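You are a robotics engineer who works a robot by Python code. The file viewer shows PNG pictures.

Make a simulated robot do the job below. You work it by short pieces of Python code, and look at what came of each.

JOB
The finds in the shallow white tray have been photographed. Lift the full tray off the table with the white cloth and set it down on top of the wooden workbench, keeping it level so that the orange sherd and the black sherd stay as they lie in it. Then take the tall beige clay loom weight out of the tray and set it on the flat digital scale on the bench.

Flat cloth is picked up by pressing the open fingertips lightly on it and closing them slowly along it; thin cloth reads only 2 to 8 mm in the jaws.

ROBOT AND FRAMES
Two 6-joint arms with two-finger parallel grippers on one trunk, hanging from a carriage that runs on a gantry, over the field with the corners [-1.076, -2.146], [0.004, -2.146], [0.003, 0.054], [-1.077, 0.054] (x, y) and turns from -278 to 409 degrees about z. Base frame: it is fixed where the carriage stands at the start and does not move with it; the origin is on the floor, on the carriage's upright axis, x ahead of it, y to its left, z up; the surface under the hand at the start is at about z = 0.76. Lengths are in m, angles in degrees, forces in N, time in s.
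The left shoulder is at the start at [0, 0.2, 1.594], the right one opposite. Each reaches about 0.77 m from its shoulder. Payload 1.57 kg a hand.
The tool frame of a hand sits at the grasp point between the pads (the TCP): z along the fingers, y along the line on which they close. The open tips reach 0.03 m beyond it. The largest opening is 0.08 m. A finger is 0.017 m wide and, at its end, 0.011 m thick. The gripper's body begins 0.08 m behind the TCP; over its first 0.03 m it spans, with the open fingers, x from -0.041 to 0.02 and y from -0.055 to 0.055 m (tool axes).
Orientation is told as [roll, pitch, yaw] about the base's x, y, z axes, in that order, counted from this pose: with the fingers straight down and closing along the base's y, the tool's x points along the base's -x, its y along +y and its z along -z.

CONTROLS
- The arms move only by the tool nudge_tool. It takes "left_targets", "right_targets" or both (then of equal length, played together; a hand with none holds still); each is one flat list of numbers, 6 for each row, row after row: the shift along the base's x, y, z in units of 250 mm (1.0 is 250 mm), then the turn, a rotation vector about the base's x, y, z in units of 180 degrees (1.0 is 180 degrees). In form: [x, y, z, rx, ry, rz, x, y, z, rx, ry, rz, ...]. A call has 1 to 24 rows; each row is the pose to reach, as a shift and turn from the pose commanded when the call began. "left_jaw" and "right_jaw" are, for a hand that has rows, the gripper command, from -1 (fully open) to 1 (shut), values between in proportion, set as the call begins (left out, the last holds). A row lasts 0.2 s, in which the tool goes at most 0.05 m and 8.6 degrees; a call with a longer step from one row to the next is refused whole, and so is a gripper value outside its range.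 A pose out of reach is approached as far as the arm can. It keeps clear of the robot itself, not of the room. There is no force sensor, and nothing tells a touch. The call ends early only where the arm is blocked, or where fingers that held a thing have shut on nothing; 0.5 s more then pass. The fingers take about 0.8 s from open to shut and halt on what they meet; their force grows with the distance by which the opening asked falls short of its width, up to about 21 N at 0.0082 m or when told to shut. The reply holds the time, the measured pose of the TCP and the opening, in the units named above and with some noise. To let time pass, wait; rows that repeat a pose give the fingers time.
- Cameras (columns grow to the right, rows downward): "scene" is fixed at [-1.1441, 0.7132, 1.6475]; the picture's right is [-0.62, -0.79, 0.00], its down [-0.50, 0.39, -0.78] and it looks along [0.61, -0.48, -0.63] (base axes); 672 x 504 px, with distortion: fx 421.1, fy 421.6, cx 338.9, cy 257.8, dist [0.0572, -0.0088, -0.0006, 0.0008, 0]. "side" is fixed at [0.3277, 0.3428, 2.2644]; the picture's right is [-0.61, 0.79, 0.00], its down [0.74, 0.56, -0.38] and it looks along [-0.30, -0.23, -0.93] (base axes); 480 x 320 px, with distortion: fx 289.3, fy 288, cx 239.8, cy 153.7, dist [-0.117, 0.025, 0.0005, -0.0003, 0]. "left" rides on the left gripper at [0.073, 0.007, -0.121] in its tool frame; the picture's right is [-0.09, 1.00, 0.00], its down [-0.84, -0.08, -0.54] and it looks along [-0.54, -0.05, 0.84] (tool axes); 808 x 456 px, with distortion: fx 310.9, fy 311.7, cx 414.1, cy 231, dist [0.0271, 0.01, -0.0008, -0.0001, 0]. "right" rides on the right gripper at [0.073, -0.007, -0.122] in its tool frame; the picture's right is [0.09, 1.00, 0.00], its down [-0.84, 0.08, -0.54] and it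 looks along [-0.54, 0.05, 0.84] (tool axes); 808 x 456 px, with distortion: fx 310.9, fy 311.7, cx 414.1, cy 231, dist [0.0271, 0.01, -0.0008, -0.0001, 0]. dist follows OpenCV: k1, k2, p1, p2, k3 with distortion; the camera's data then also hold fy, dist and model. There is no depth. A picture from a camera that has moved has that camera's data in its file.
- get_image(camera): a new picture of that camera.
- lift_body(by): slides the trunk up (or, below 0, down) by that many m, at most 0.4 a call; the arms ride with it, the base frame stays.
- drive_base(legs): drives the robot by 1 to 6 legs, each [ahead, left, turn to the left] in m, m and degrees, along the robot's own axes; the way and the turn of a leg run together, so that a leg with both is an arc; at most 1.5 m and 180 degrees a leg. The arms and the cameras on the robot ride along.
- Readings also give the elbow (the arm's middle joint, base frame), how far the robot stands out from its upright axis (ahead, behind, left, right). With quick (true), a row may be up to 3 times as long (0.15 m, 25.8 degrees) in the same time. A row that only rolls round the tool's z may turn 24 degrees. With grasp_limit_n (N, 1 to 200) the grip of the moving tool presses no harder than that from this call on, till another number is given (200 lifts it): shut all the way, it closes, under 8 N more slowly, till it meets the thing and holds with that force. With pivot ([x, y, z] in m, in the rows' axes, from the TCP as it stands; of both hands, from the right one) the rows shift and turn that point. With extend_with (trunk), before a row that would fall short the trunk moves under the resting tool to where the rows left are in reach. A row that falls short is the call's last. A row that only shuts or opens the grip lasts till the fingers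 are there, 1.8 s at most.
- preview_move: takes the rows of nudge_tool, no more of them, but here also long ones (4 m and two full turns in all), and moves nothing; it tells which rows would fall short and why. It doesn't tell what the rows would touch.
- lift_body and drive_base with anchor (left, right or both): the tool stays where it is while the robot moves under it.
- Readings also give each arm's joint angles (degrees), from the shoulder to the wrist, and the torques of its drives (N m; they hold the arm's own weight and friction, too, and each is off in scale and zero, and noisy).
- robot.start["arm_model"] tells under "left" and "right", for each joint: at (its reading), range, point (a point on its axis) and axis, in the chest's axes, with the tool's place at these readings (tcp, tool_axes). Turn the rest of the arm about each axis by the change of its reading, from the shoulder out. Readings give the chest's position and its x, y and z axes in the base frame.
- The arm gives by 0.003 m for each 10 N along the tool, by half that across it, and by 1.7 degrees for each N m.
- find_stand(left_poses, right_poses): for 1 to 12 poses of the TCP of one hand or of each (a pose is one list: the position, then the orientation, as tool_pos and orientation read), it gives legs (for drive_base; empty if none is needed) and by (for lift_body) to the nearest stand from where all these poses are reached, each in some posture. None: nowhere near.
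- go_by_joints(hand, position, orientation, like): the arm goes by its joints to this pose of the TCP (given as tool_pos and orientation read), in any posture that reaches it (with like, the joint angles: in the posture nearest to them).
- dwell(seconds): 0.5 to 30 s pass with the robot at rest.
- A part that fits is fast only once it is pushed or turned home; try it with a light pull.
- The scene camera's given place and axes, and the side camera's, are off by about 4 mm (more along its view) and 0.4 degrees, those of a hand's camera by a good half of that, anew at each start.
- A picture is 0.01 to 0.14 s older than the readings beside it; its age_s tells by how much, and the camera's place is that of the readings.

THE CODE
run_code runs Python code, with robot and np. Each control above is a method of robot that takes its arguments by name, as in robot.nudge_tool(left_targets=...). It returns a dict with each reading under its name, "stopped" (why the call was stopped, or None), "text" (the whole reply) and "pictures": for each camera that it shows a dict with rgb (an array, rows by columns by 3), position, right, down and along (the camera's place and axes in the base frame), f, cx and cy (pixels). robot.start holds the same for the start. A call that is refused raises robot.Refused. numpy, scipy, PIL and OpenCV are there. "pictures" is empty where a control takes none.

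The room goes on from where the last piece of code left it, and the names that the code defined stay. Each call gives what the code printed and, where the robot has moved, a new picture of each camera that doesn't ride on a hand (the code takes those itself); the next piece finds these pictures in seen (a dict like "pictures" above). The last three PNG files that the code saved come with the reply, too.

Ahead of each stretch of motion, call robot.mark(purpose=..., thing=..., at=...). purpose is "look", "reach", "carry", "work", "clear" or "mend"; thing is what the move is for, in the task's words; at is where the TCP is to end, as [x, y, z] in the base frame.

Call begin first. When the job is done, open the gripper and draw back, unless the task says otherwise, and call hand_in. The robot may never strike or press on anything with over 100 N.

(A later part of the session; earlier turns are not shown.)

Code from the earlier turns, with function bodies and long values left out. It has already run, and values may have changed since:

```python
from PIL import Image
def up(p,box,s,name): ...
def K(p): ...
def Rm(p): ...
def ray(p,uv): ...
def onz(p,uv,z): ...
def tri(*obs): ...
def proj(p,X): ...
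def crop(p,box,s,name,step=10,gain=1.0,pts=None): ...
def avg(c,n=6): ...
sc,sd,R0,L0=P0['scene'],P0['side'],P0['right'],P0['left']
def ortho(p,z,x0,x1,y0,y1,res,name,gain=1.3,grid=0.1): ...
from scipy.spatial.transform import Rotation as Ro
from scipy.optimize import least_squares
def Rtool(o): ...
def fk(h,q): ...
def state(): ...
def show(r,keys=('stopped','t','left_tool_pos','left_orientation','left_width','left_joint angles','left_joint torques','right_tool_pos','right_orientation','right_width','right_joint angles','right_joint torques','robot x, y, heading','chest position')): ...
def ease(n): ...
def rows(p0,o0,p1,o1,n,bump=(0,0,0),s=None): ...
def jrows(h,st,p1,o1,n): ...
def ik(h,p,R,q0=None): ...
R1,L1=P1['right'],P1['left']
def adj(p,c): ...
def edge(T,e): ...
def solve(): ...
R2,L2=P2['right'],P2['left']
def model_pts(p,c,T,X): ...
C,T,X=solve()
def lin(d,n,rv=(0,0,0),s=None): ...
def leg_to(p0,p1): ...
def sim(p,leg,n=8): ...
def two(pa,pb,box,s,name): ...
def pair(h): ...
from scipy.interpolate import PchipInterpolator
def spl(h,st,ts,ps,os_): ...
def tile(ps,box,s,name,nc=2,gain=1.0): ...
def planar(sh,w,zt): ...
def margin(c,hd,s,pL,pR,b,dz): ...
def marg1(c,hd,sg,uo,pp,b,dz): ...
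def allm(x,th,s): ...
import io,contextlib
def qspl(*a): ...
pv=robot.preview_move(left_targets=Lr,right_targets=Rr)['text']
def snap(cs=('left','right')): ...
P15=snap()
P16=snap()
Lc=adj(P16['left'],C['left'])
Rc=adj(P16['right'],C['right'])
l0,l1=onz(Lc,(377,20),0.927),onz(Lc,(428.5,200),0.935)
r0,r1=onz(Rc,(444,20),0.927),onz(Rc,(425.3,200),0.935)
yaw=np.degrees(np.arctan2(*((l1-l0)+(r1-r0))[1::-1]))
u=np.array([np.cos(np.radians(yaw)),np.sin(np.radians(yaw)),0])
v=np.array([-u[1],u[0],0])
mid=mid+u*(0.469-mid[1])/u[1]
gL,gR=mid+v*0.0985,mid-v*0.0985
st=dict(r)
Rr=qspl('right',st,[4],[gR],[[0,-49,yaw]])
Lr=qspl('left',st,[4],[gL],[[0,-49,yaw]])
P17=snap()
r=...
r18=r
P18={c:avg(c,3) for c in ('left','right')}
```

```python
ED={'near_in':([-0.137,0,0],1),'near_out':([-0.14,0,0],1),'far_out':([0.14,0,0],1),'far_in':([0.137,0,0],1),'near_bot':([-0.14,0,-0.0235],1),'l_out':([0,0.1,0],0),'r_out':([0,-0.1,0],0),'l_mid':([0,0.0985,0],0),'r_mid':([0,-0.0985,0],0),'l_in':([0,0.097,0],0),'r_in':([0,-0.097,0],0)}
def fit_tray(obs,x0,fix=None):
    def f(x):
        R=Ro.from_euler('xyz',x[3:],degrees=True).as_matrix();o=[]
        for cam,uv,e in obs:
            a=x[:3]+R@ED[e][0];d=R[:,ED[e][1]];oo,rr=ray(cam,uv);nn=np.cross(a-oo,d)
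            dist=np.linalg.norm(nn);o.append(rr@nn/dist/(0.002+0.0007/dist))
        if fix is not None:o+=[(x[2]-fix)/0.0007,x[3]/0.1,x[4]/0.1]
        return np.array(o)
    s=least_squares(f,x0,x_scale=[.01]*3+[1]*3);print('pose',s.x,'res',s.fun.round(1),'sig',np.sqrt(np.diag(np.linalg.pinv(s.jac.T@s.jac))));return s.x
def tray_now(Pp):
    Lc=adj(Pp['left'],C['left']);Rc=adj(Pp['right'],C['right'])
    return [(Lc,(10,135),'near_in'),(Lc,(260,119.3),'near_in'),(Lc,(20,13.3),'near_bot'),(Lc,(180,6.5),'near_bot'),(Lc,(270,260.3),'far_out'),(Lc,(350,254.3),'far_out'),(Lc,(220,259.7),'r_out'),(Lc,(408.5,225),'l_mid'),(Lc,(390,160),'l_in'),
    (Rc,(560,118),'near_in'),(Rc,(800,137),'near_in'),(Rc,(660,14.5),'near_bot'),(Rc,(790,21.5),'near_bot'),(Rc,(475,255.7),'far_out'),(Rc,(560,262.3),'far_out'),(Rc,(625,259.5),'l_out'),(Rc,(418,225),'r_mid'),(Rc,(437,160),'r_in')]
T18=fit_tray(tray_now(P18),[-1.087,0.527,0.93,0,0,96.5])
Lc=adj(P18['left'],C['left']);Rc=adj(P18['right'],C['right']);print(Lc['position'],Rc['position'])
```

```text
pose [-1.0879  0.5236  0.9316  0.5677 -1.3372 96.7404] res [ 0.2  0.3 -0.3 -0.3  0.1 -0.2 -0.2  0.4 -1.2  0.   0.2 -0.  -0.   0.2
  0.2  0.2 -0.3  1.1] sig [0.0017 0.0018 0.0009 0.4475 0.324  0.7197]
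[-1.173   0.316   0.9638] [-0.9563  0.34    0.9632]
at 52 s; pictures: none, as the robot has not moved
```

```python
def Tm(x):
    M=np.eye(4);M[:3,:3]=Ro.from_euler('xyz',x[3:],degrees=True).as_matrix();M[:3,3]=x[:3];return M
def rigid(h,st,T0,ts,Ts,verbose=True):
    W=[np.array(T0,float)]+[np.array(t,float) for t in Ts]
    M=PchipInterpolator([-1,0]+list(ts)+[ts[-1]+1],[W[0]]+W+[W[-1]])(np.arange(1,ts[-1]+1))
    p0=np.array(st[h+'_tool_pos']);Cc=np.array(st['chest position']);A=np.array(st['chest axes']).T;out=[];qs=[]
    for m in M:
        D=Tm(m)@np.linalg.inv(Tm(T0));p=D[:3,:3]@p0+D[:3,3]
        out+=list((p-p0)/.25)+list(Ro.from_matrix(D[:3,:3]).as_rotvec()/np.pi)
        q,e=ik(h,A.T@(p-Cc),A.T@D[:3,:3]@Rtool(st[h+'_orientation']),st[h+'_joint angles']);qs.append(np.r_[q,e])
    if verbose:print(h,'end',p,'q',qs[-1],'min j4,j6',np.min(qs,0)[[3,5]],'err',np.max(qs,0)[7])
    return [float(v) for v in out]
T19=np.array([-0.90,0.525,0.985,0,0,93.5]);W=[[-1.075,0.522,0.972,0.1,-0.3,96.5],T19]
Lr=rigid('left',r,T18,[4,14],W);Rr=rigid('right',r,T18,[4,14],W)
pv=robot.preview_move(left_targets=Lr,right_targets=Rr)['text'];print(pv)
if 'every row is in reach' in pv:
    robot.mark(purpose='mend',thing='shallow white tray',at=[-0.99,0.51,0.93])
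    r=robot.nudge_tool(left_targets=Lr,right_targets=Rr);show(r)
P19={c:avg(c,2) for c in ('left','right')}
Image.fromarray(np.vstack([P19['left']['rgb'],P19['right']['rgb']])).save('h.png')
crop(P19['left'],(400,0,808,220),3.5,'a.png',20)
```

```text
left end [-0.9936  0.4624  0.9915] q [-43.1   31.47   0.    56.33 -38.86 -57.36  58.61   0.  ] min j4,j6 [ 56.33 -59.16] err 0.0
right end [-0.7983  0.475   0.9904] q [ 14.63  11.08   0.    88.63  15.41 -54.63 -21.18   0.  ] min j4,j6 [ 72.75 -54.63] err 0.0
left hand would fall short: row 6, 7, 8, 9, 10, 11, 12, 13, 14 (row 6: joint 5 at its end (1 is at the shoulder); short by 0.009 m and 0.0 degrees; the last pose is in reach with the trunk moved by -0.15 m; with extend_with the robot looks for a place from which the rows are in reach)
at 52 s; pictures: scene, side, h.png, a.png
```

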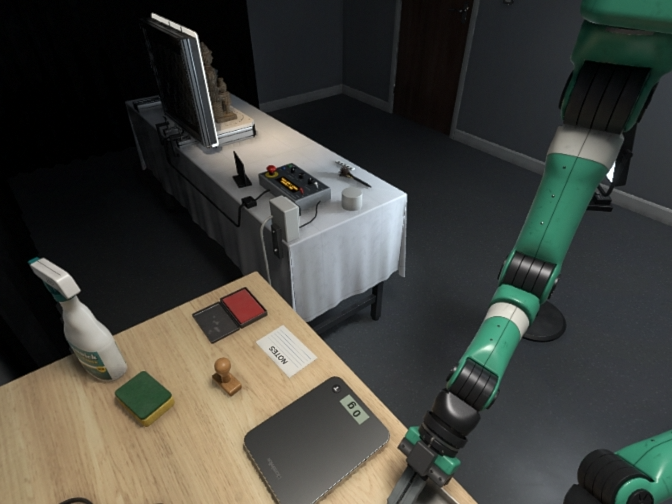

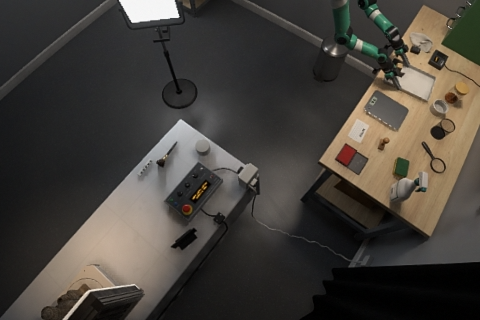

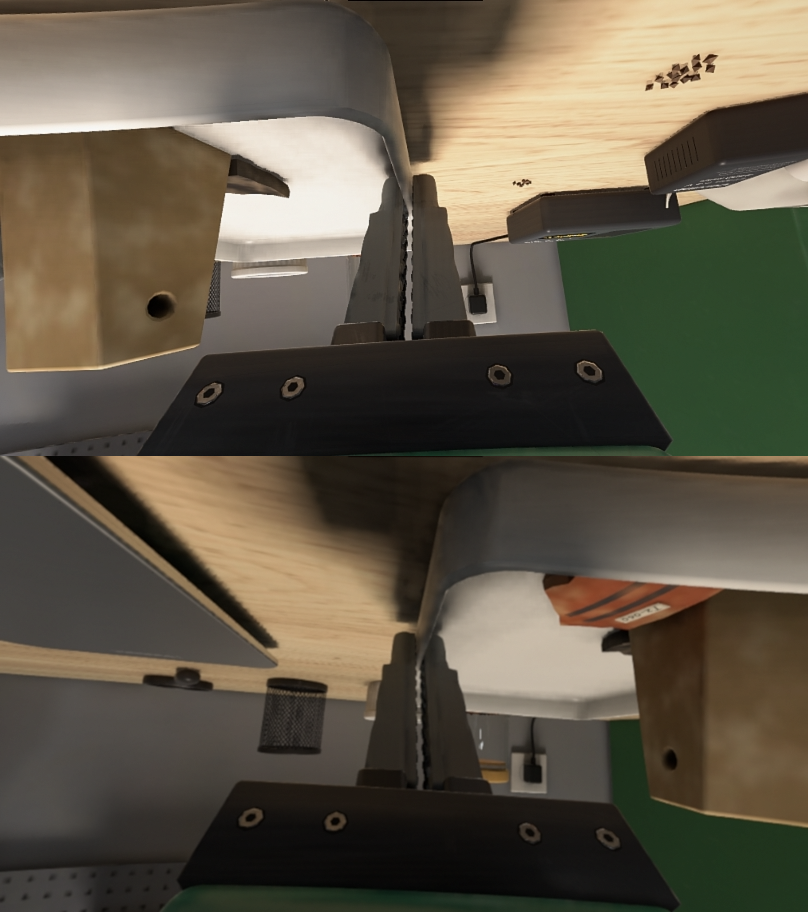

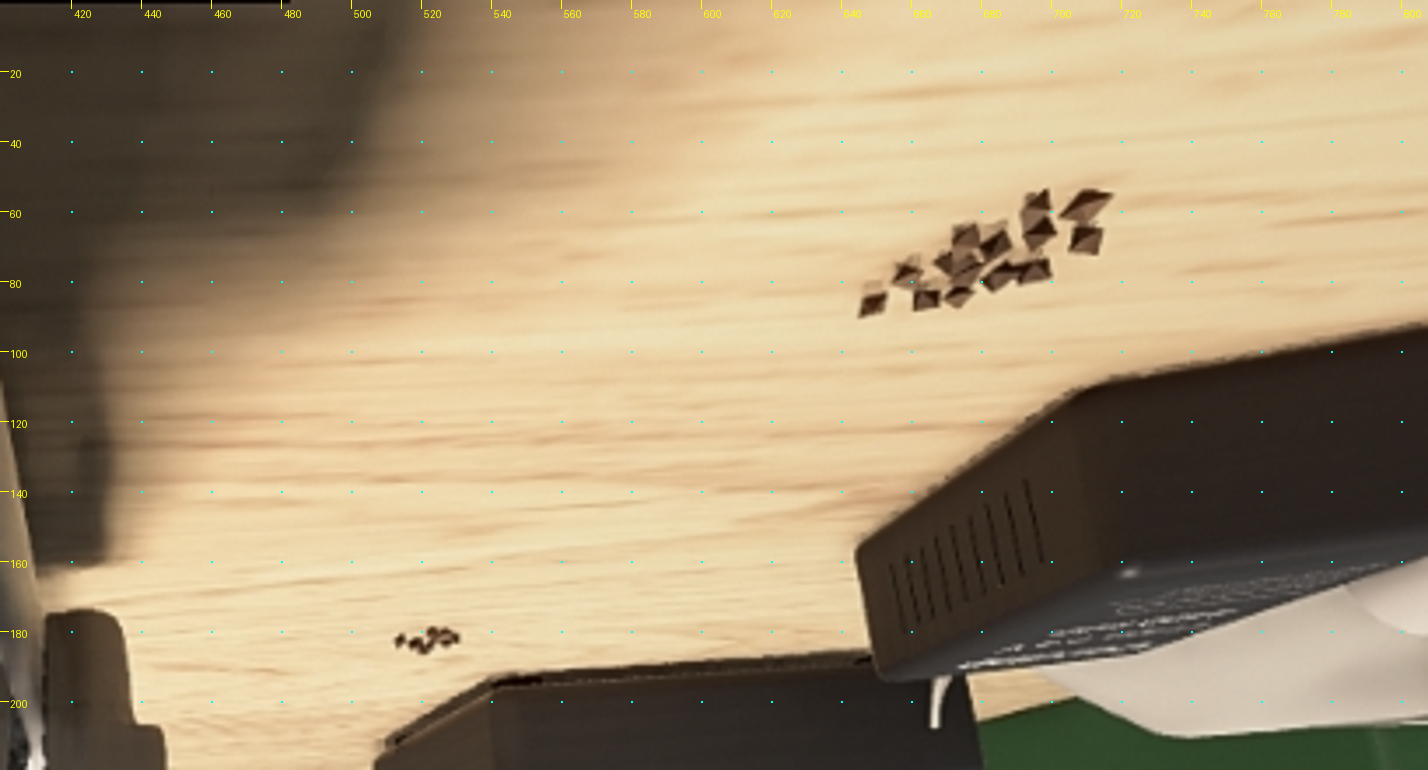

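```python
robot.mark(purpose='mend',thing='shallow white tray',at=[-0.99,0.51,0.93])
r=robot.lift_body(by=0.032);show(r,('stopped','left_tool_pos','right_tool_pos','left_width','right_width'))
T18b=T18+[0,0,0.032,0,0,0]
Lr=rigid('left',r,T18b,[12],[T19]);Rr=rigid('right',r,T18b,[12],[T19])
pv=robot.preview_move(left_targets=Lr,right_targets=Rr)['text'];print(pv)
if 'every row is in reach' in pv and min(r['left_width'],r['right_width'])>0.002:
    r=robot.nudge_tool(left_targets=Lr,right_targets=Rr);show(r)
P19={c:avg(c,2) for c in ('left','right')};r19=r
Image.fromarray(np.vstack([P19['left']['rgb'],P19['right']['rgb']])).save('h.png')
crop(P19['left'],(400,0,808,220),3.5,'a.png',20)
```

```text
stopped None
left_tool_pos [-1.1781, 0.4573, 0.9688]
right_tool_pos [-0.9826, 0.4816, 0.9679]
left_width 0.0027
right_width 0.0028
left end [-0.9938  0.4641  0.9906] q [-42.69  34.38  -0.    42.97 -43.92 -49.09  66.89   0.  ] min j4,j6 [ 42.97 -50.47] err 0.0
right end [-0.7973  0.4773  0.9916] q [ 14.43  11.84   0.    80.36  16.95 -47.26 -23.71   0.  ] min j4,j6 [ 70.88 -47.26] err 0.0
every row is in reach
stopped None
t 56.4
left_tool_pos [-0.9952, 0.4636, 0.9905]
left_orientation [-0.2, -47.6, 93.6]
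left_width 0.0027
left_joint angles [-42.8, 34.2, 0.0, 43.6, -43.7, -49.6, 66.5]
left_joint torques [-1.97, 17.16, -0.08, 5.69, -0.48, 1.87, 0.11]
right_tool_pos [-0.7974, 0.4762, 0.9934]
right_orientation [-0.4, -47.3, 93.5]
right_width 0.0028
right_joint angles [14.6, 11.5, 0.0, 81.0, 17.0, -47.6, -23.7]
right_joint torques [-2.29, 7.94, -0.15, 4.95, 0.91, 0.41, -0.08]
robot x, y, heading [-1.0675, -0.0083, 90.7]
chest position [-1.0671, -0.0118, 1.4577]
at 56 s; pictures: scene, side, h.png, a.png
```

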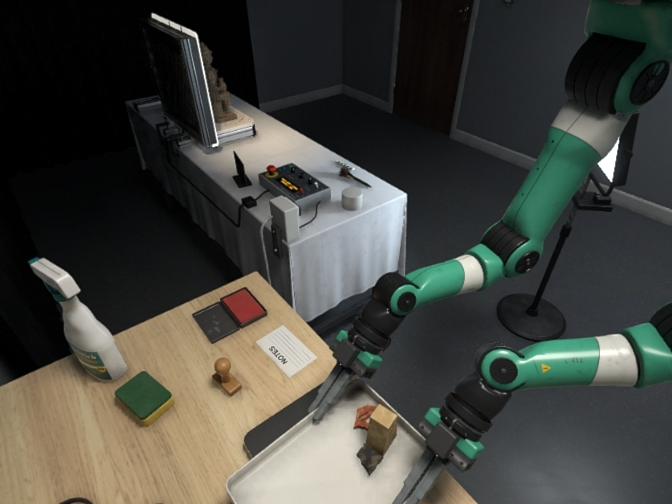

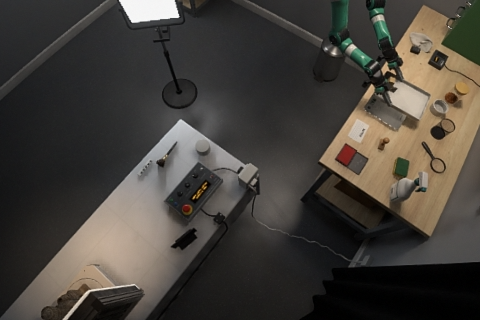

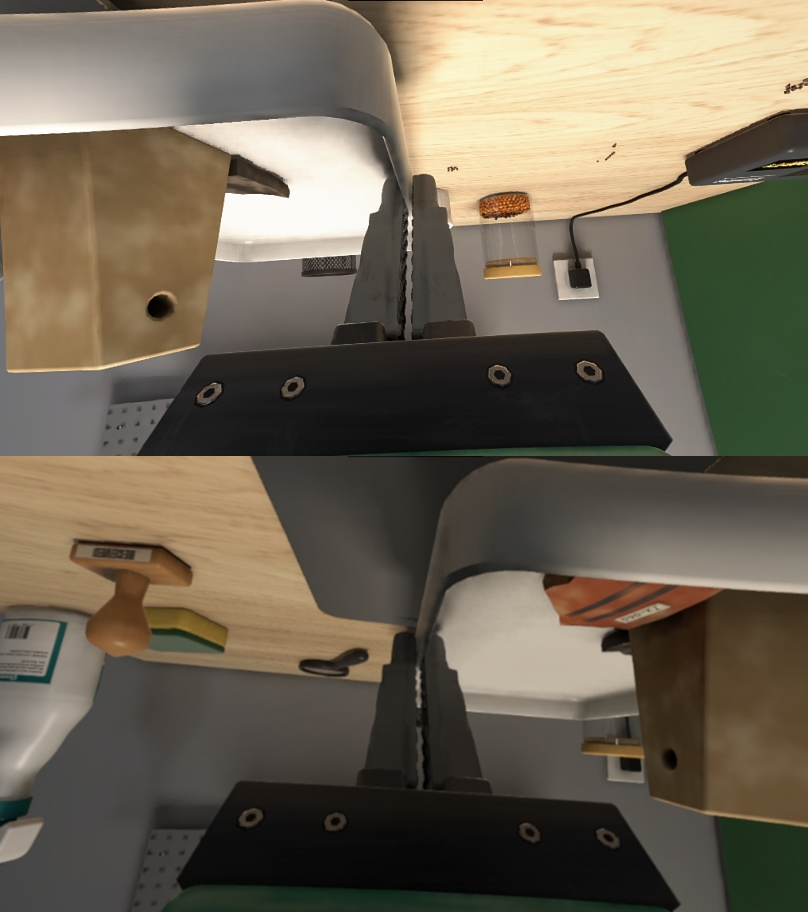

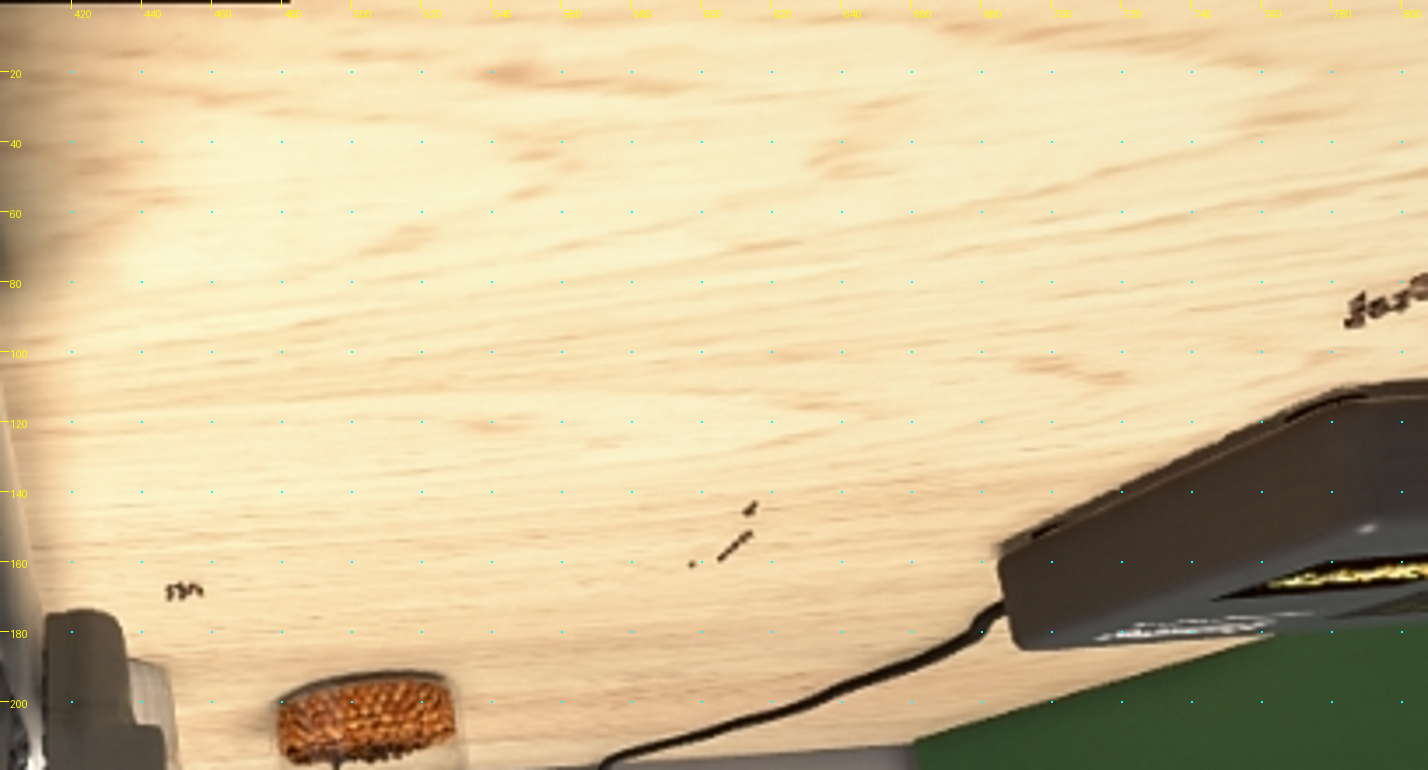

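```python
Lc=adj(P19['left'],C['left'])
print('grit',[onz(Lc,uv,0.9015)[:2] for uv in((448,167),(457,167),(614,144),(597,160.5),(785,92),(805,81))])
L18=adj(P18['left'],C['left']);print([onz(L18,uv,0.9015)[:2] for uv in((648,86),(658,77),(696,58),(514,182))])
T19m=fit_tray(tray_now(P19),T19)
def Hm(st,h):
    M=np.eye(4);M[:3,:3]=Rtool(st[h+'_orientation']);M[:3,3]=st[h+'_tool_pos'];return M
G={h:np.linalg.inv(Tm(T19m))@Hm(r,h) for h in('left','right')};G18={h:np.linalg.inv(Tm(T18))@Hm(r18,h) for h in('left','right')}
for h in G:print(h,G[h][:3,3],G18[h][:3,3])
def qfor(h,T_,b,cz):
    M=np.linalg.inv(Tm([b[0],b[1],cz,0,0,b[2]]))@Tm(T_)@G[h];return ik(h,M[:3,3],M[:3,:3],r[h+'_joint angles'])
def corners(T_):return np.array([(Tm(T_)@[a*0.136,b*0.096,0,1])[:2] for a,b in((1,1),(1,-1),(-1,-1),(-1,1))])
b=[-0.637,0.046,156]
Trel=Tm([b[0],b[1],0,0,0,b[2]])@np.linalg.inv(Tm([-1.068,-0.011,0,0,0,90.7]))@Tm(T19m);print('after drive',Trel[:3,3])
for cz in(1.37,1.38,1.39):
    Ta=[-1.078,0.445,0.925,0,0,158];Tb=[-1.075,0.468,0.925,0,0,179]
    print(cz,qfor('left',Ta,b,cz),qfor('right',Ta,b,cz),qfor('right',Tb,b,cz))
print(corners(Ta),corners(Tb))
l,d=leg_to(np.array([-1.068,-0.011,90.7]),np.array(b));print(l)
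pp=np.array([-1.068,-0.011,90.7])
for i in range(200):
    hh=np.radians(pp[2]+l[2]/400);pp+=np.array([np.cos(hh)*l[0]-np.sin(hh)*l[1],np.sin(hh)*l[0]+np.cos(hh)*l[1],l[2]])/200
    if i%25==24:
        M=Tm([pp[0],pp[1],0,0,0,pp[2]])@np.linalg.inv(Tm([-1.068,-0.011,0,0,0,90.7]))@Tm(T19m);print(pp,[(M@[a*.14,bb*.1,0,1])[:2].round(3) for a,bb in((1,1),(1,-1),(-1,-1))])
```

```text
grit [array([-1.0396,  0.6375]), array([-1.0494,  0.6392]), array([-1.1945,  0.6068]), array([-1.2026,  0.6479]), array([-1.2687,  0.5393]), array([-1.2673,  0.5277])]
[array([-1.2696,  0.4181]), array([-1.2688,  0.4131]), array([-1.2734,  0.4044]), array([-1.2637,  0.5311])]
pose [-0.901   0.5258  0.9849 -0.0681  0.1611 94.1711] res [-0.2  0.2 -0.5 -0.2 -0.2 -0.2 -0.1  1.  -0.7 -0.2  0.4  0.2  0.3  0.3
  0.4  0.3 -0.4  0.4] sig [0.0017 0.0018 0.0009 0.4578 0.322  0.7255]
left [-0.0552  0.0984  0.0056] [-0.0568  0.0973  0.0065]
right [-0.057  -0.0998  0.0082] [-0.0561 -0.0985  0.0054]
after drive [-1.0549  0.422   0.9849]
1.37 (array([-40.63,  41.52,  -0.  ,  35.98, -42.61, -46.85,  63.32]), 0.0) (array([ 14.54,  16.9 ,  -0.  ,  80.09,  14.48, -51.48, -19.95]), 0.0) (array([ 24.42,  39.33,  -0.  ,  41.24,  42.38, -52.17, -64.75]), 0.0)
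1.38 (array([-40.63,  43.94,   0.  ,  28.38, -46.24, -43.15,  68.45]), 0.0) (array([ 14.54,  16.99,   0.  ,  77.55,  15.  , -49.11, -20.77]), 0.0) (array([ 24.42,  40.87,   0.  ,  35.62,  44.68, -49.21, -68.38]), 0.0)
1.39 (array([-40.55,  48.88,   0.  ,  15.  , -53.75, -37.46,  78.29]), 0.0014) (array([ 14.54,  17.17,   0.  ,  74.86,  15.6 , -46.68, -21.66]), 0.0) (array([ 24.42,  43.48,   0.  ,  27.61,  48.29, -45.49, -73.71]), 0.0)
[[-1.2401  0.4069]
 [-1.1681  0.585 ]
 [-0.9159  0.4831]
 [-0.9879  0.305 ]] [[-1.2127  0.3744]
 [-1.2093  0.5664]
 [-0.9373  0.5616]
 [-0.9407  0.3696]]
[-0.19997815709240696, -0.4133741806382185, 65.3]
[-1.0145 -0.0316 98.8625] [array([-1.053,  0.639]), array([-0.858,  0.682]), array([-0.798,  0.408])]
[ -0.9586  -0.0444 107.025 ] [array([-1.092,  0.614]), array([-0.905,  0.684]), array([-0.807,  0.422])]
[ -0.9014  -0.0491 115.1875] [array([-1.127,  0.584]), array([-0.951,  0.679]), array([-0.817,  0.434])]
[ -0.8442  -0.0456 123.35  ] [array([-1.157,  0.549]), array([-0.997,  0.668]), array([-0.829,  0.444])]
[ -0.788   -0.0341 131.5125] [array([-1.182,  0.51 ]), array([-1.041,  0.651]), array([-0.843,  0.453])]
[ -0.734   -0.0147 139.675 ] [array([-1.201,  0.468]), array([-1.081,  0.628]), array([-0.857,  0.46 ])]
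[ -0.6833   0.0122 147.8375] [array([-1.214,  0.423]), array([-1.118,  0.599]), array([-0.873,  0.464])]
[ -0.637   0.046 156.   ] [array([-1.221,  0.377]), array([-1.151,  0.565]), array([-0.889,  0.467])]
at 56 s; pictures: none, as the robot has not moved
```

```python
robot.mark(purpose='mend',thing='shallow white tray',at=[-0.99,0.515,0.932])
r=robot.drive_base(legs=[l]);show(r)
P20={c:avg(c,2) for c in ('left','right')}
Image.fromarray(np.vstack([P20['left']['rgb'],P20['right']['rgb']])).save('h.png')
T20=fit_tray(tray_now(P20),[-1.055,0.422,0.985,0,0,159])
def Tof(st,h):
    M=Hm(st,h)@np.linalg.inv(G[h]);return np.r_[M[:3,3],Ro.from_matrix(M[:3,:3]).as_euler('xyz',degrees=True)]
print(Tof(r,'left'),Tof(r,'right'))
A=np.array(r['chest axes']).T;b=[r['chest position'][0],r['chest position'][1],np.degrees(np.arctan2(A[1,0],A[0,0]))];print(b)
for cz in(1.362,1.37,1.38):
    print(cz,qfor('left',Ta,b,cz),qfor('right',Ta,b,cz),qfor('right',Tb,b,cz))
```

```text
stopped None
t 59.7
left_tool_pos [-1.0479, 0.306, 0.9922]
left_orientation [-0.1, -47.4, 160.0]
left_width 0.0027
left_joint angles [-42.8, 34.1, 0.0, 43.8, -43.5, -49.7, 66.3]
left_joint torques [-1.88, 16.25, -0.07, 5.76, -0.46, 1.64, 0.09]
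right_tool_pos [-0.9804, 0.4904, 0.9916]
right_orientation [-0.3, -47.4, 160.0]
right_width 0.0028
right_joint angles [14.6, 11.5, 0.0, 81.0, 17.0, -47.6, -23.7]
right_joint torques [-2.06, 7.72, -0.2, 5.19, 0.84, 0.46, -0.08]
robot x, y, heading [-0.6405, 0.0477, 157.1]
chest position [-0.6431, 0.0482, 1.4576]
pose [ -1.0682   0.4181   0.984    0.1139   0.141  159.8583] res [ 0.1  0.2 -0.2 -0.2 -0.  -0.3 -0.2  0.6 -0.8 -0.1  0.2  0.   0.1  0.4
  0.2  0.3 -0.4  0.7] sig [0.0018 0.0017 0.0009 0.4588 0.323  0.7234]
[ -1.0673   0.4171   0.9863   0.0015   0.3603 160.6452] [ -1.0671   0.415    0.9833  -0.0016   0.0602 160.7448]
[-0.6431, 0.0482, np.float64(156.95789738625913)]
1.362 (array([-41.9 ,  39.48,   0.  ,  42.07, -40.38, -50.08,  60.04]), 0.0) (array([ 15.99,  15.02,  -0.  ,  84.82,  14.36, -54.36, -19.65]), 0.0) (array([ 25.97,  35.56,   0.  ,  50.46,  40.05, -56.67, -60.88]), 0.0)
1.37 (array([-41.9 ,  40.56,   0.  ,  37.9 , -42.15, -47.76,  62.74]), 0.0) (array([ 15.99,  15.  ,   0.  ,  82.93,  14.72, -52.5 , -20.25]), 0.0) (array([ 25.97,  36.17,   0.  ,  47.32,  41.18, -54.75, -62.87]), 0.0)
1.38 (array([-41.9 ,  42.6 ,  -0.  ,  31.15, -45.29, -44.36,  67.25]), 0.0) (array([ 15.99,  15.05,   0.  ,  80.44,  15.23, -50.15, -21.05]), 0.0) (array([ 25.97,  37.21,   0.  ,  42.83,  42.89, -52.18, -65.75]), 0.0)
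at 60 s; pictures: scene, side, h.png
```

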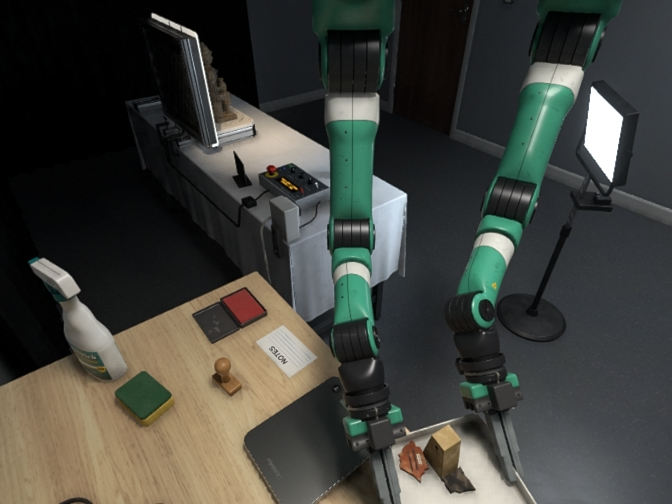

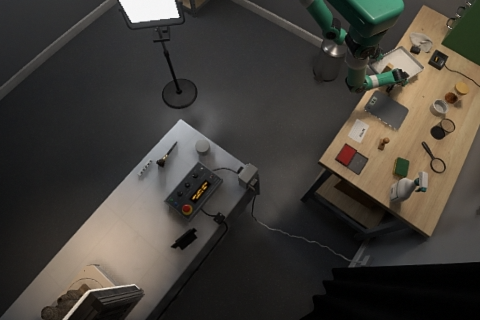

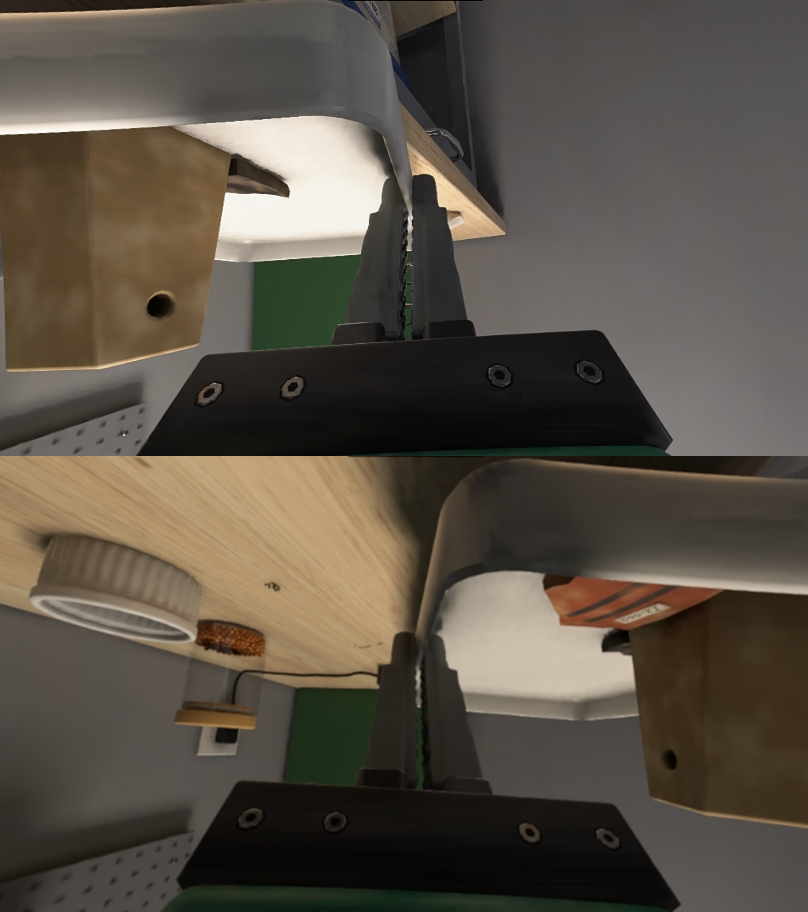

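```python
T20=np.array([-1.0677,0.4173,0.9845,0,0.15,160.2]);Tup=[-1.078,0.441,1.0065,0,0,158.5]
Lr=rigid('left',r,T20,[5],[Tup]);Rr=rigid('right',r,T20,[5],[Tup])
pv=robot.preview_move(left_targets=Lr,right_targets=Rr)['text'];print(pv)
assert 'every row is in reach' in pv
ks=('stopped','t','left_tool_pos','right_tool_pos','left_joint torques','right_joint torques','chest position')
r=robot.nudge_tool(left_targets=Lr,right_targets=Rr);show(r,ks)
r=robot.lift_body(by=-0.074);show(r,ks)
P21={c:avg(c,2) for c in ('left','right')}
T21=fit_tray(tray_now(P21),[-1.078,0.441,0.93,0,0,159]);print(Tof(r,'left'),Tof(r,'right'))
dz=float(np.clip(0.9262-(T21[2]+0.9325)/2,-0.008,-0.004));print(dz)
Lr=lin([0,0,dz],4)
print(robot.preview_move(left_targets=Lr,right_targets=Lr)['text'])
r=robot.nudge_tool(left_targets=Lr,right_targets=Lr);show(r)
P22=snap()
Image.fromarray(np.vstack([P22['left']['rgb'],P22['right']['rgb']])).save('h.png')
```

```text
left end [-1.0615  0.3292  1.0141] q [-42.16  40.16  -0.    37.82 -42.74 -48.29  64.2    0.  ] min j4,j6 [ 37.82 -49.98] err 0.0
right end [-0.9886  0.5115  1.0134] q [ 15.81  14.69   0.    81.57  15.86 -51.02 -21.89   0.  ] min j4,j6 [ 81.19 -51.02] err 0.0
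every row is in reach
stopped None
t 61.1
left_tool_pos [-1.0618, 0.3283, 1.0151]
right_tool_pos [-0.9896, 0.5111, 1.0126]
left_joint torques [0.35, 15.2, -0.06, 5.38, -0.96, 0.27, 0.18]
right_joint torques [1.73, 9.0, -0.16, 5.48, -0.09, 0.82, -0.18]
chest position [-0.6429, 0.0483, 1.4576]
stopped None
t 62.6
left_tool_pos [-1.0617, 0.3291, 0.9413]
right_tool_pos [-0.9896, 0.5132, 0.9399]
left_joint torques [0.22, 16.18, -0.01, 4.95, -0.9, 0.6, 0.16]
right_joint torques [0.97, 9.02, -0.21, 5.0, 0.04, 0.93, -0.17]
chest position [-0.6418, 0.0477, 1.3853]
pose [ -1.0773   0.4442   0.9339   0.323   -0.0392 156.5641] res [ 0.9  0.4  0.3 -0.3  0.9  0.5 -0.2 -0.1 -0.8 -0.2 -0.5  0.1 -0.4 -0.5
 -0.6  0.3 -1.   1.3] sig [0.0018 0.0017 0.0009 0.4564 0.3208 0.7195]
[ -1.0776   0.4408   0.9355   0.0667   0.1595 158.8192] [ -1.0786   0.4404   0.9324   0.3329  -0.1452 159.0132]
-0.007016452624920788
every row is in reach
stopped None
t 64.5
left_tool_pos [-1.0625, 0.3301, 0.9333]
left_orientation [-0.4, -47.7, 158.5]
left_width 0.0027
left_joint angles [-42.1, 41.3, 0.0, 33.3, -44.9, -45.6, 67.4]
left_joint torques [0.64, 11.96, -0.12, 3.33, -0.48, -0.41, 0.11]
right_tool_pos [-0.9903, 0.5124, 0.9339]
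right_orientation [-0.1, -47.7, 158.3]
right_width 0.0028
right_joint angles [15.9, 14.9, 0.0, 79.6, 16.6, -49.2, -22.7]
right_joint torques [1.21, 6.84, -0.18, 3.77, -0.32, 0.28, -0.04]
robot x, y, heading [-0.6403, 0.0477, 157.1]
chest position [-0.6419, 0.048, 1.3854]
at 64 s; pictures: scene, side, h.png
```

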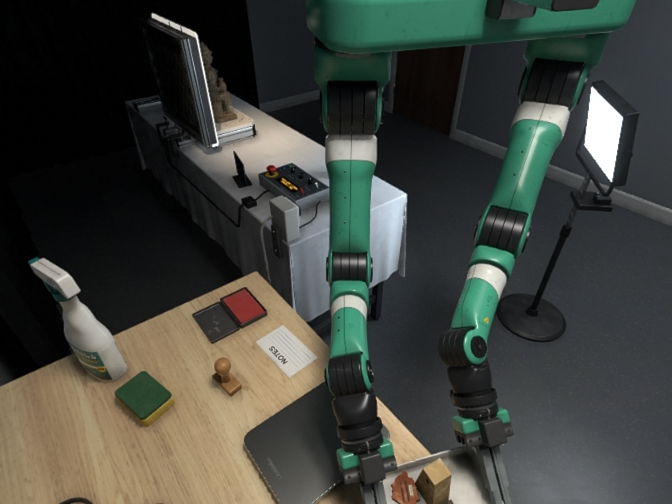

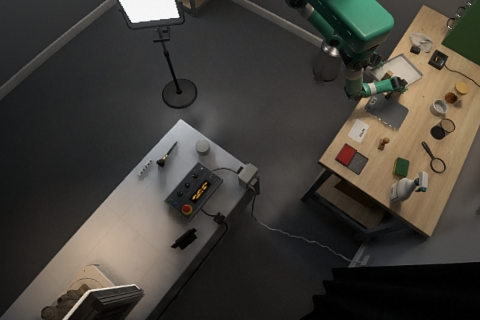

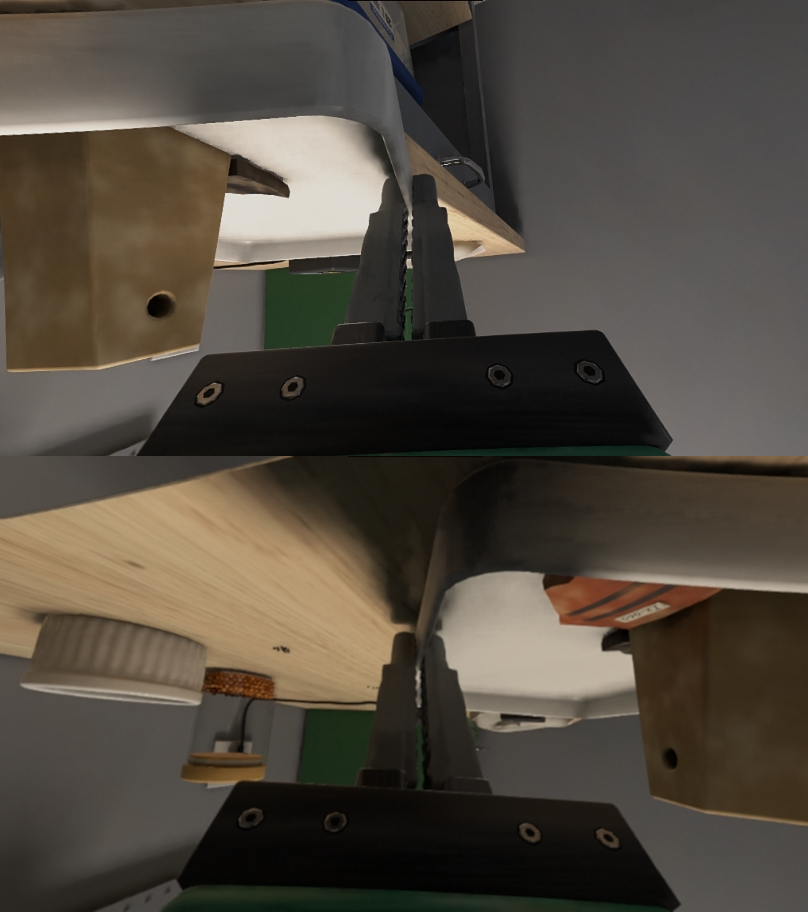

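```python
robot.mark(purpose='mend',thing='shallow white tray',at=[-1.018,0.566,0.934])
r=robot.nudge_tool(left_targets=lin([0,0,0.0015],2),left_jaw=0.3);show(r,ks+('left_width',))
Lr=spl('left',r,[3,10],[[-1.062,0.330,0.966],[-1.02,0.27,0.99]],[[0,-55,157],[0,-52,116]])
pv=robot.preview_move(left_targets=Lr)['text'];print(pv)
assert 'every row is in reach' in pv and r['left_width']>0.02
r=robot.nudge_tool(left_targets=Lr);show(r,ks)
T22=np.array([-1.0785,0.441,0.9265,0,0,158.7]);Tb=[-1.075,0.469,0.9277,0,0,179.5]
Rr=rigid('right',r,T22,[11],[Tb])
pv=robot.preview_move(right_targets=Rr)['text'];print(pv)
assert 'every row is in reach' in pv
r=robot.nudge_tool(right_targets=Rr);show(r)
P23=snap()
Image.fromarray(np.vstack([P23['left']['rgb'],P23['right']['rgb']])).save('h.png')
```

```text
stopped None
t 65.4
left_tool_pos [-1.0628, 0.3297, 0.9329]
right_tool_pos [-0.9904, 0.5124, 0.9339]
left_joint torques [-0.29, 13.26, -0.04, 3.97, -0.49, 0.28, -0.02]
right_joint torques [0.68, 6.82, -0.18, 3.34, -0.15, 0.19, -0.05]
chest position [-0.6419, 0.0478, 1.3853]
left_width 0.0281
left [-1.0627  0.3298  0.9402] tip [-1.0787  0.3363  0.9143] [-42.32  40.32  -0.    35.52 -46.6  -45.85  67.99]
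left [-1.0624  0.3299  0.9549] tip [-1.0799  0.3371  0.9301] [-43.05  36.85  -0.    43.35 -48.2  -47.74  66.83]
left [-1.062  0.33   0.966] tip [-1.0801  0.3377  0.9418] [-43.33  34.79  -0.    48.52 -48.34 -48.83  64.94]
left [-1.0593  0.3267  0.9715] tip [-1.077   0.3352  0.9472] [-42.56  31.49   0.    56.05 -43.69 -49.33  57.55]
left [-1.0532  0.3181  0.9765] tip [-1.0698  0.3283  0.9521] [-40.57  26.    -0.    67.2  -34.72 -48.95  44.23]
left [-1.045   0.3064  0.981 ] tip [-1.0598  0.3186  0.9564] [-37.4   20.6   -0.    77.57 -22.49 -48.51  27.73]
left [-1.0362  0.2936  0.9847] tip [-1.0488  0.3077  0.9599] [-33.37  16.4   -0.    85.44  -8.66 -49.32  10.36]
left [-1.0281  0.2819  0.9875] tip [-1.0386  0.2973  0.9625] [-29.27  13.78   0.    90.42   3.77 -51.76  -4.78]
left [-1.0223  0.2733  0.9894] tip [-1.031   0.2896  0.9642] [-26.14  12.53  -0.    92.95  12.2  -54.62 -14.99]
left [-1.02  0.27  0.99] tip [-1.0281  0.2865  0.9648] [-24.92  12.19  -0.    93.7   15.24 -55.95 -18.71]
left hand would fall short: row 10 (row 10: joint 5 at its end (1 is at the shoulder); short by 0.003 m and 1.0 degrees; another posture of the arm reaches the last pose; with extend_with the robot looks for a place from which the rows are in reach)
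Traceback (most recent call last):
  File "code42", line 6, in <module>
    assert 'every row is in reach' in pv and r['left_width']>0.02
           ^^^^^^^^^^^^^^^^^^^^^^^^^^^^^^^^^^^^^^^^^^^^^^^^^^^^^^
AssertionError
at 65 s; pictures: scene, side
```

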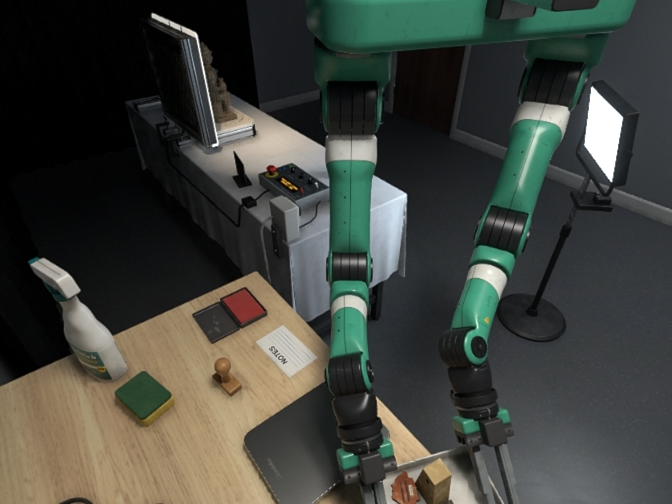

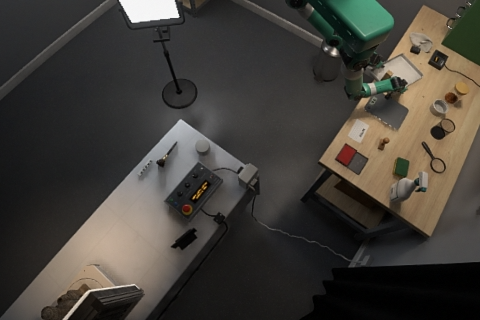

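```python
Lr=qspl('left',r,[3,10],[[-1.062,0.330,0.966],[-1.04,0.275,0.984]],[[0,-55,157],[0,-52,119]])
pv=robot.preview_move(left_targets=Lr)['text'];print(pv)
assert 'every row is in reach' in pv
r=robot.nudge_tool(left_targets=Lr);show(r,ks)
T22=np.array([-1.0785,0.441,0.9265,0,0,158.7]);Tb=[-1.075,0.469,0.9280,0,0,179.5]
Rr=rigid('right',r,T22,[1,11],[T22+[0,0.0004,0.0015,0,0,0.3],Tb])
pv=robot.preview_move(right_targets=Rr)['text'];print(pv)
assert 'every row is in reach' in pv
r=robot.nudge_tool(right_targets=Rr);show(r)
P23=snap()
Image.fromarray(np.vstack([P23['left']['rgb'],P23['right']['rgb']])).save('h.png')
```

```text
every row is in reach
stopped None
t 67.8
left_tool_pos [-1.0405, 0.274, 0.9853]
right_tool_pos [-0.9905, 0.5127, 0.9339]
left_joint torques [0.16, 9.3, -0.06, 4.09, 0.2, 0.91, -0.05]
right_joint torques [0.49, 6.7, -0.14, 3.4, -0.17, 0.16, -0.01]
chest position [-0.6419, 0.0478, 1.3853]
right end [-1.0182  0.5673  0.9354] q [ 26.09  39.68   0.    36.99  45.49 -50.52 -69.86   0.  ] min j4,j6 [ 36.99 -51.72] err 0.0
every row is in reach
stopped None
t 70.4
left_tool_pos [-1.0408, 0.2737, 0.985]
left_orientation [0.5, -52.0, 118.5]
left_width 0.0281
left_joint angles [-24.5, 14.4, 0.0, 89.5, 13.1, -53.4, -16.6]
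left_joint torques [-0.14, 9.98, -0.12, 4.38, 0.14, 0.76, -0.01]
right_tool_pos [-1.0178, 0.5674, 0.9346]
right_orientation [-0.3, -47.6, 178.6]
right_width 0.0028
right_joint angles [26.0, 38.4, 0.0, 39.4, 44.5, -50.7, -68.2]
right_joint torques [0.71, 10.31, -0.16, 3.09, -0.15, 0.0, -0.22]
robot x, y, heading [-0.6404, 0.0477, 157.1]
chest position [-0.6421, 0.0478, 1.3853]
at 70 s; pictures: scene, side, h.png
```

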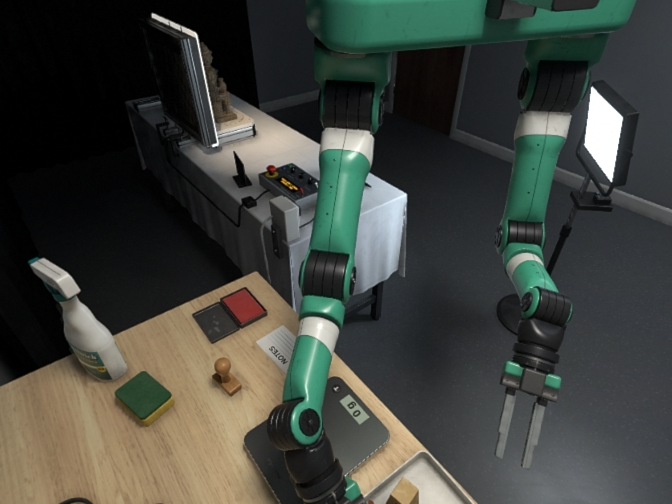

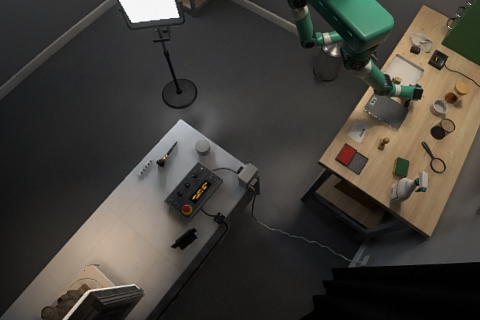

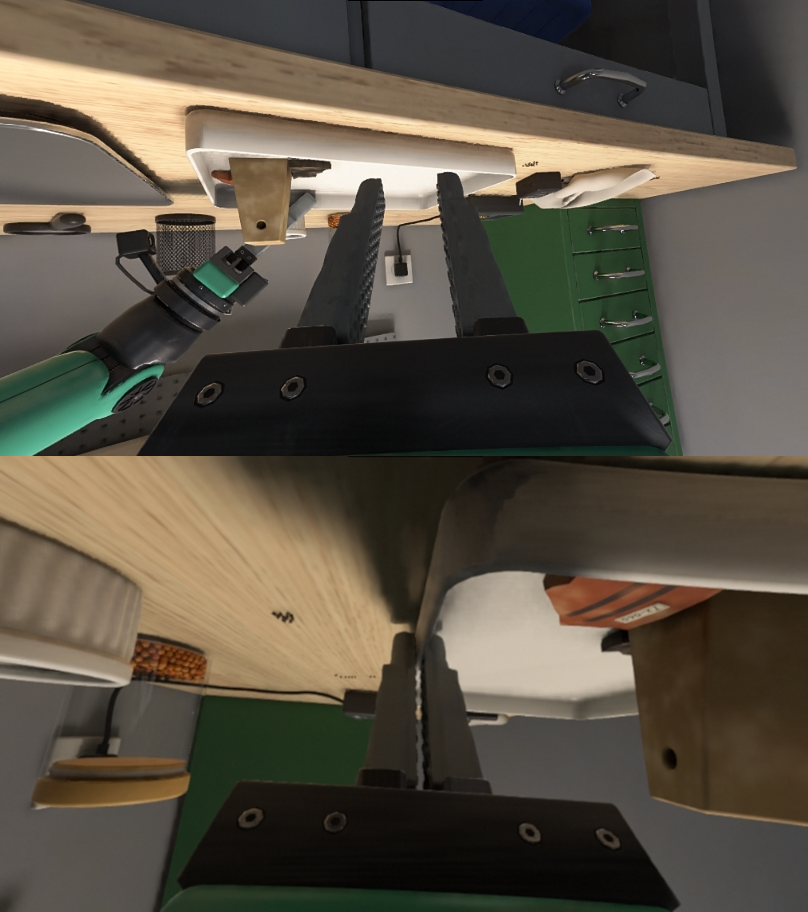

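```python
def inframe(cam,T_):
    M=np.linalg.inv(Tm(T_));q=dict(cam);q['position']=(M@np.r_[cam['position'],1])[:3]
    for k in('right','down','along'):q[k]=M[:3,:3]@cam[k]
    return q
Lt,Rt=inframe(adj(P18['left'],C['left']),T18),inframe(adj(P18['right'],C['right']),T18)
zt=0.8375-0.7866
print('lt2',tri((Lt,(7,369.5)),(Rt,(704,355.5))))
print([onz(Lt,uv,zt) for uv in((7,369.5),(100,366),(199,343))])
print('lb3',onz(Lt,(231,154),-0.0228))
Tn=Tof(r,'right');print('tray now',Tn)
P23={c:avg(c,3) for c in('left','right','scene')}
Lc=adj(P23['left'],C['left']);Rc=adj(P23['right'],C['right'])
Tor=np.array([T[0],T[1],T[5],0,0,np.degrees(T[2])])
ims=[np.array(ortho(inframe(adj(q,C[c]),Tor),-0.0145,-0.15,0.15,-0.11,0.11,0.0004,'t.bmp',grid=0.02,gain=1.5)) for q,c in((R1,'right'),(R0,'right'),(L2,'left'),(sd,'side'))]
Image.fromarray(np.vstack([np.hstack(ims[:2]),np.hstack(ims[2:])])).save('a.png')
crop(Lc,(170,90,370,260),6,'b.png',10,gain=1.3);crop(P23['scene'],(340,440,480,504),8,'c.png',10)
```

```text
lt2 (array([-0.1014, -0.0149,  0.0514]), [0.0002, 0.0002])
[array([-0.1053, -0.0097,  0.0509]), array([-0.1124,  0.0222,  0.0509]), array([-0.0854,  0.0268,  0.0509])]
lb3 [-0.0749  0.0286 -0.0228]
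tray now [ -1.076    0.4683   0.9265  -0.0042  -0.1398 179.3448]
at 70 s; pictures: a.png, b.png, c.png
```

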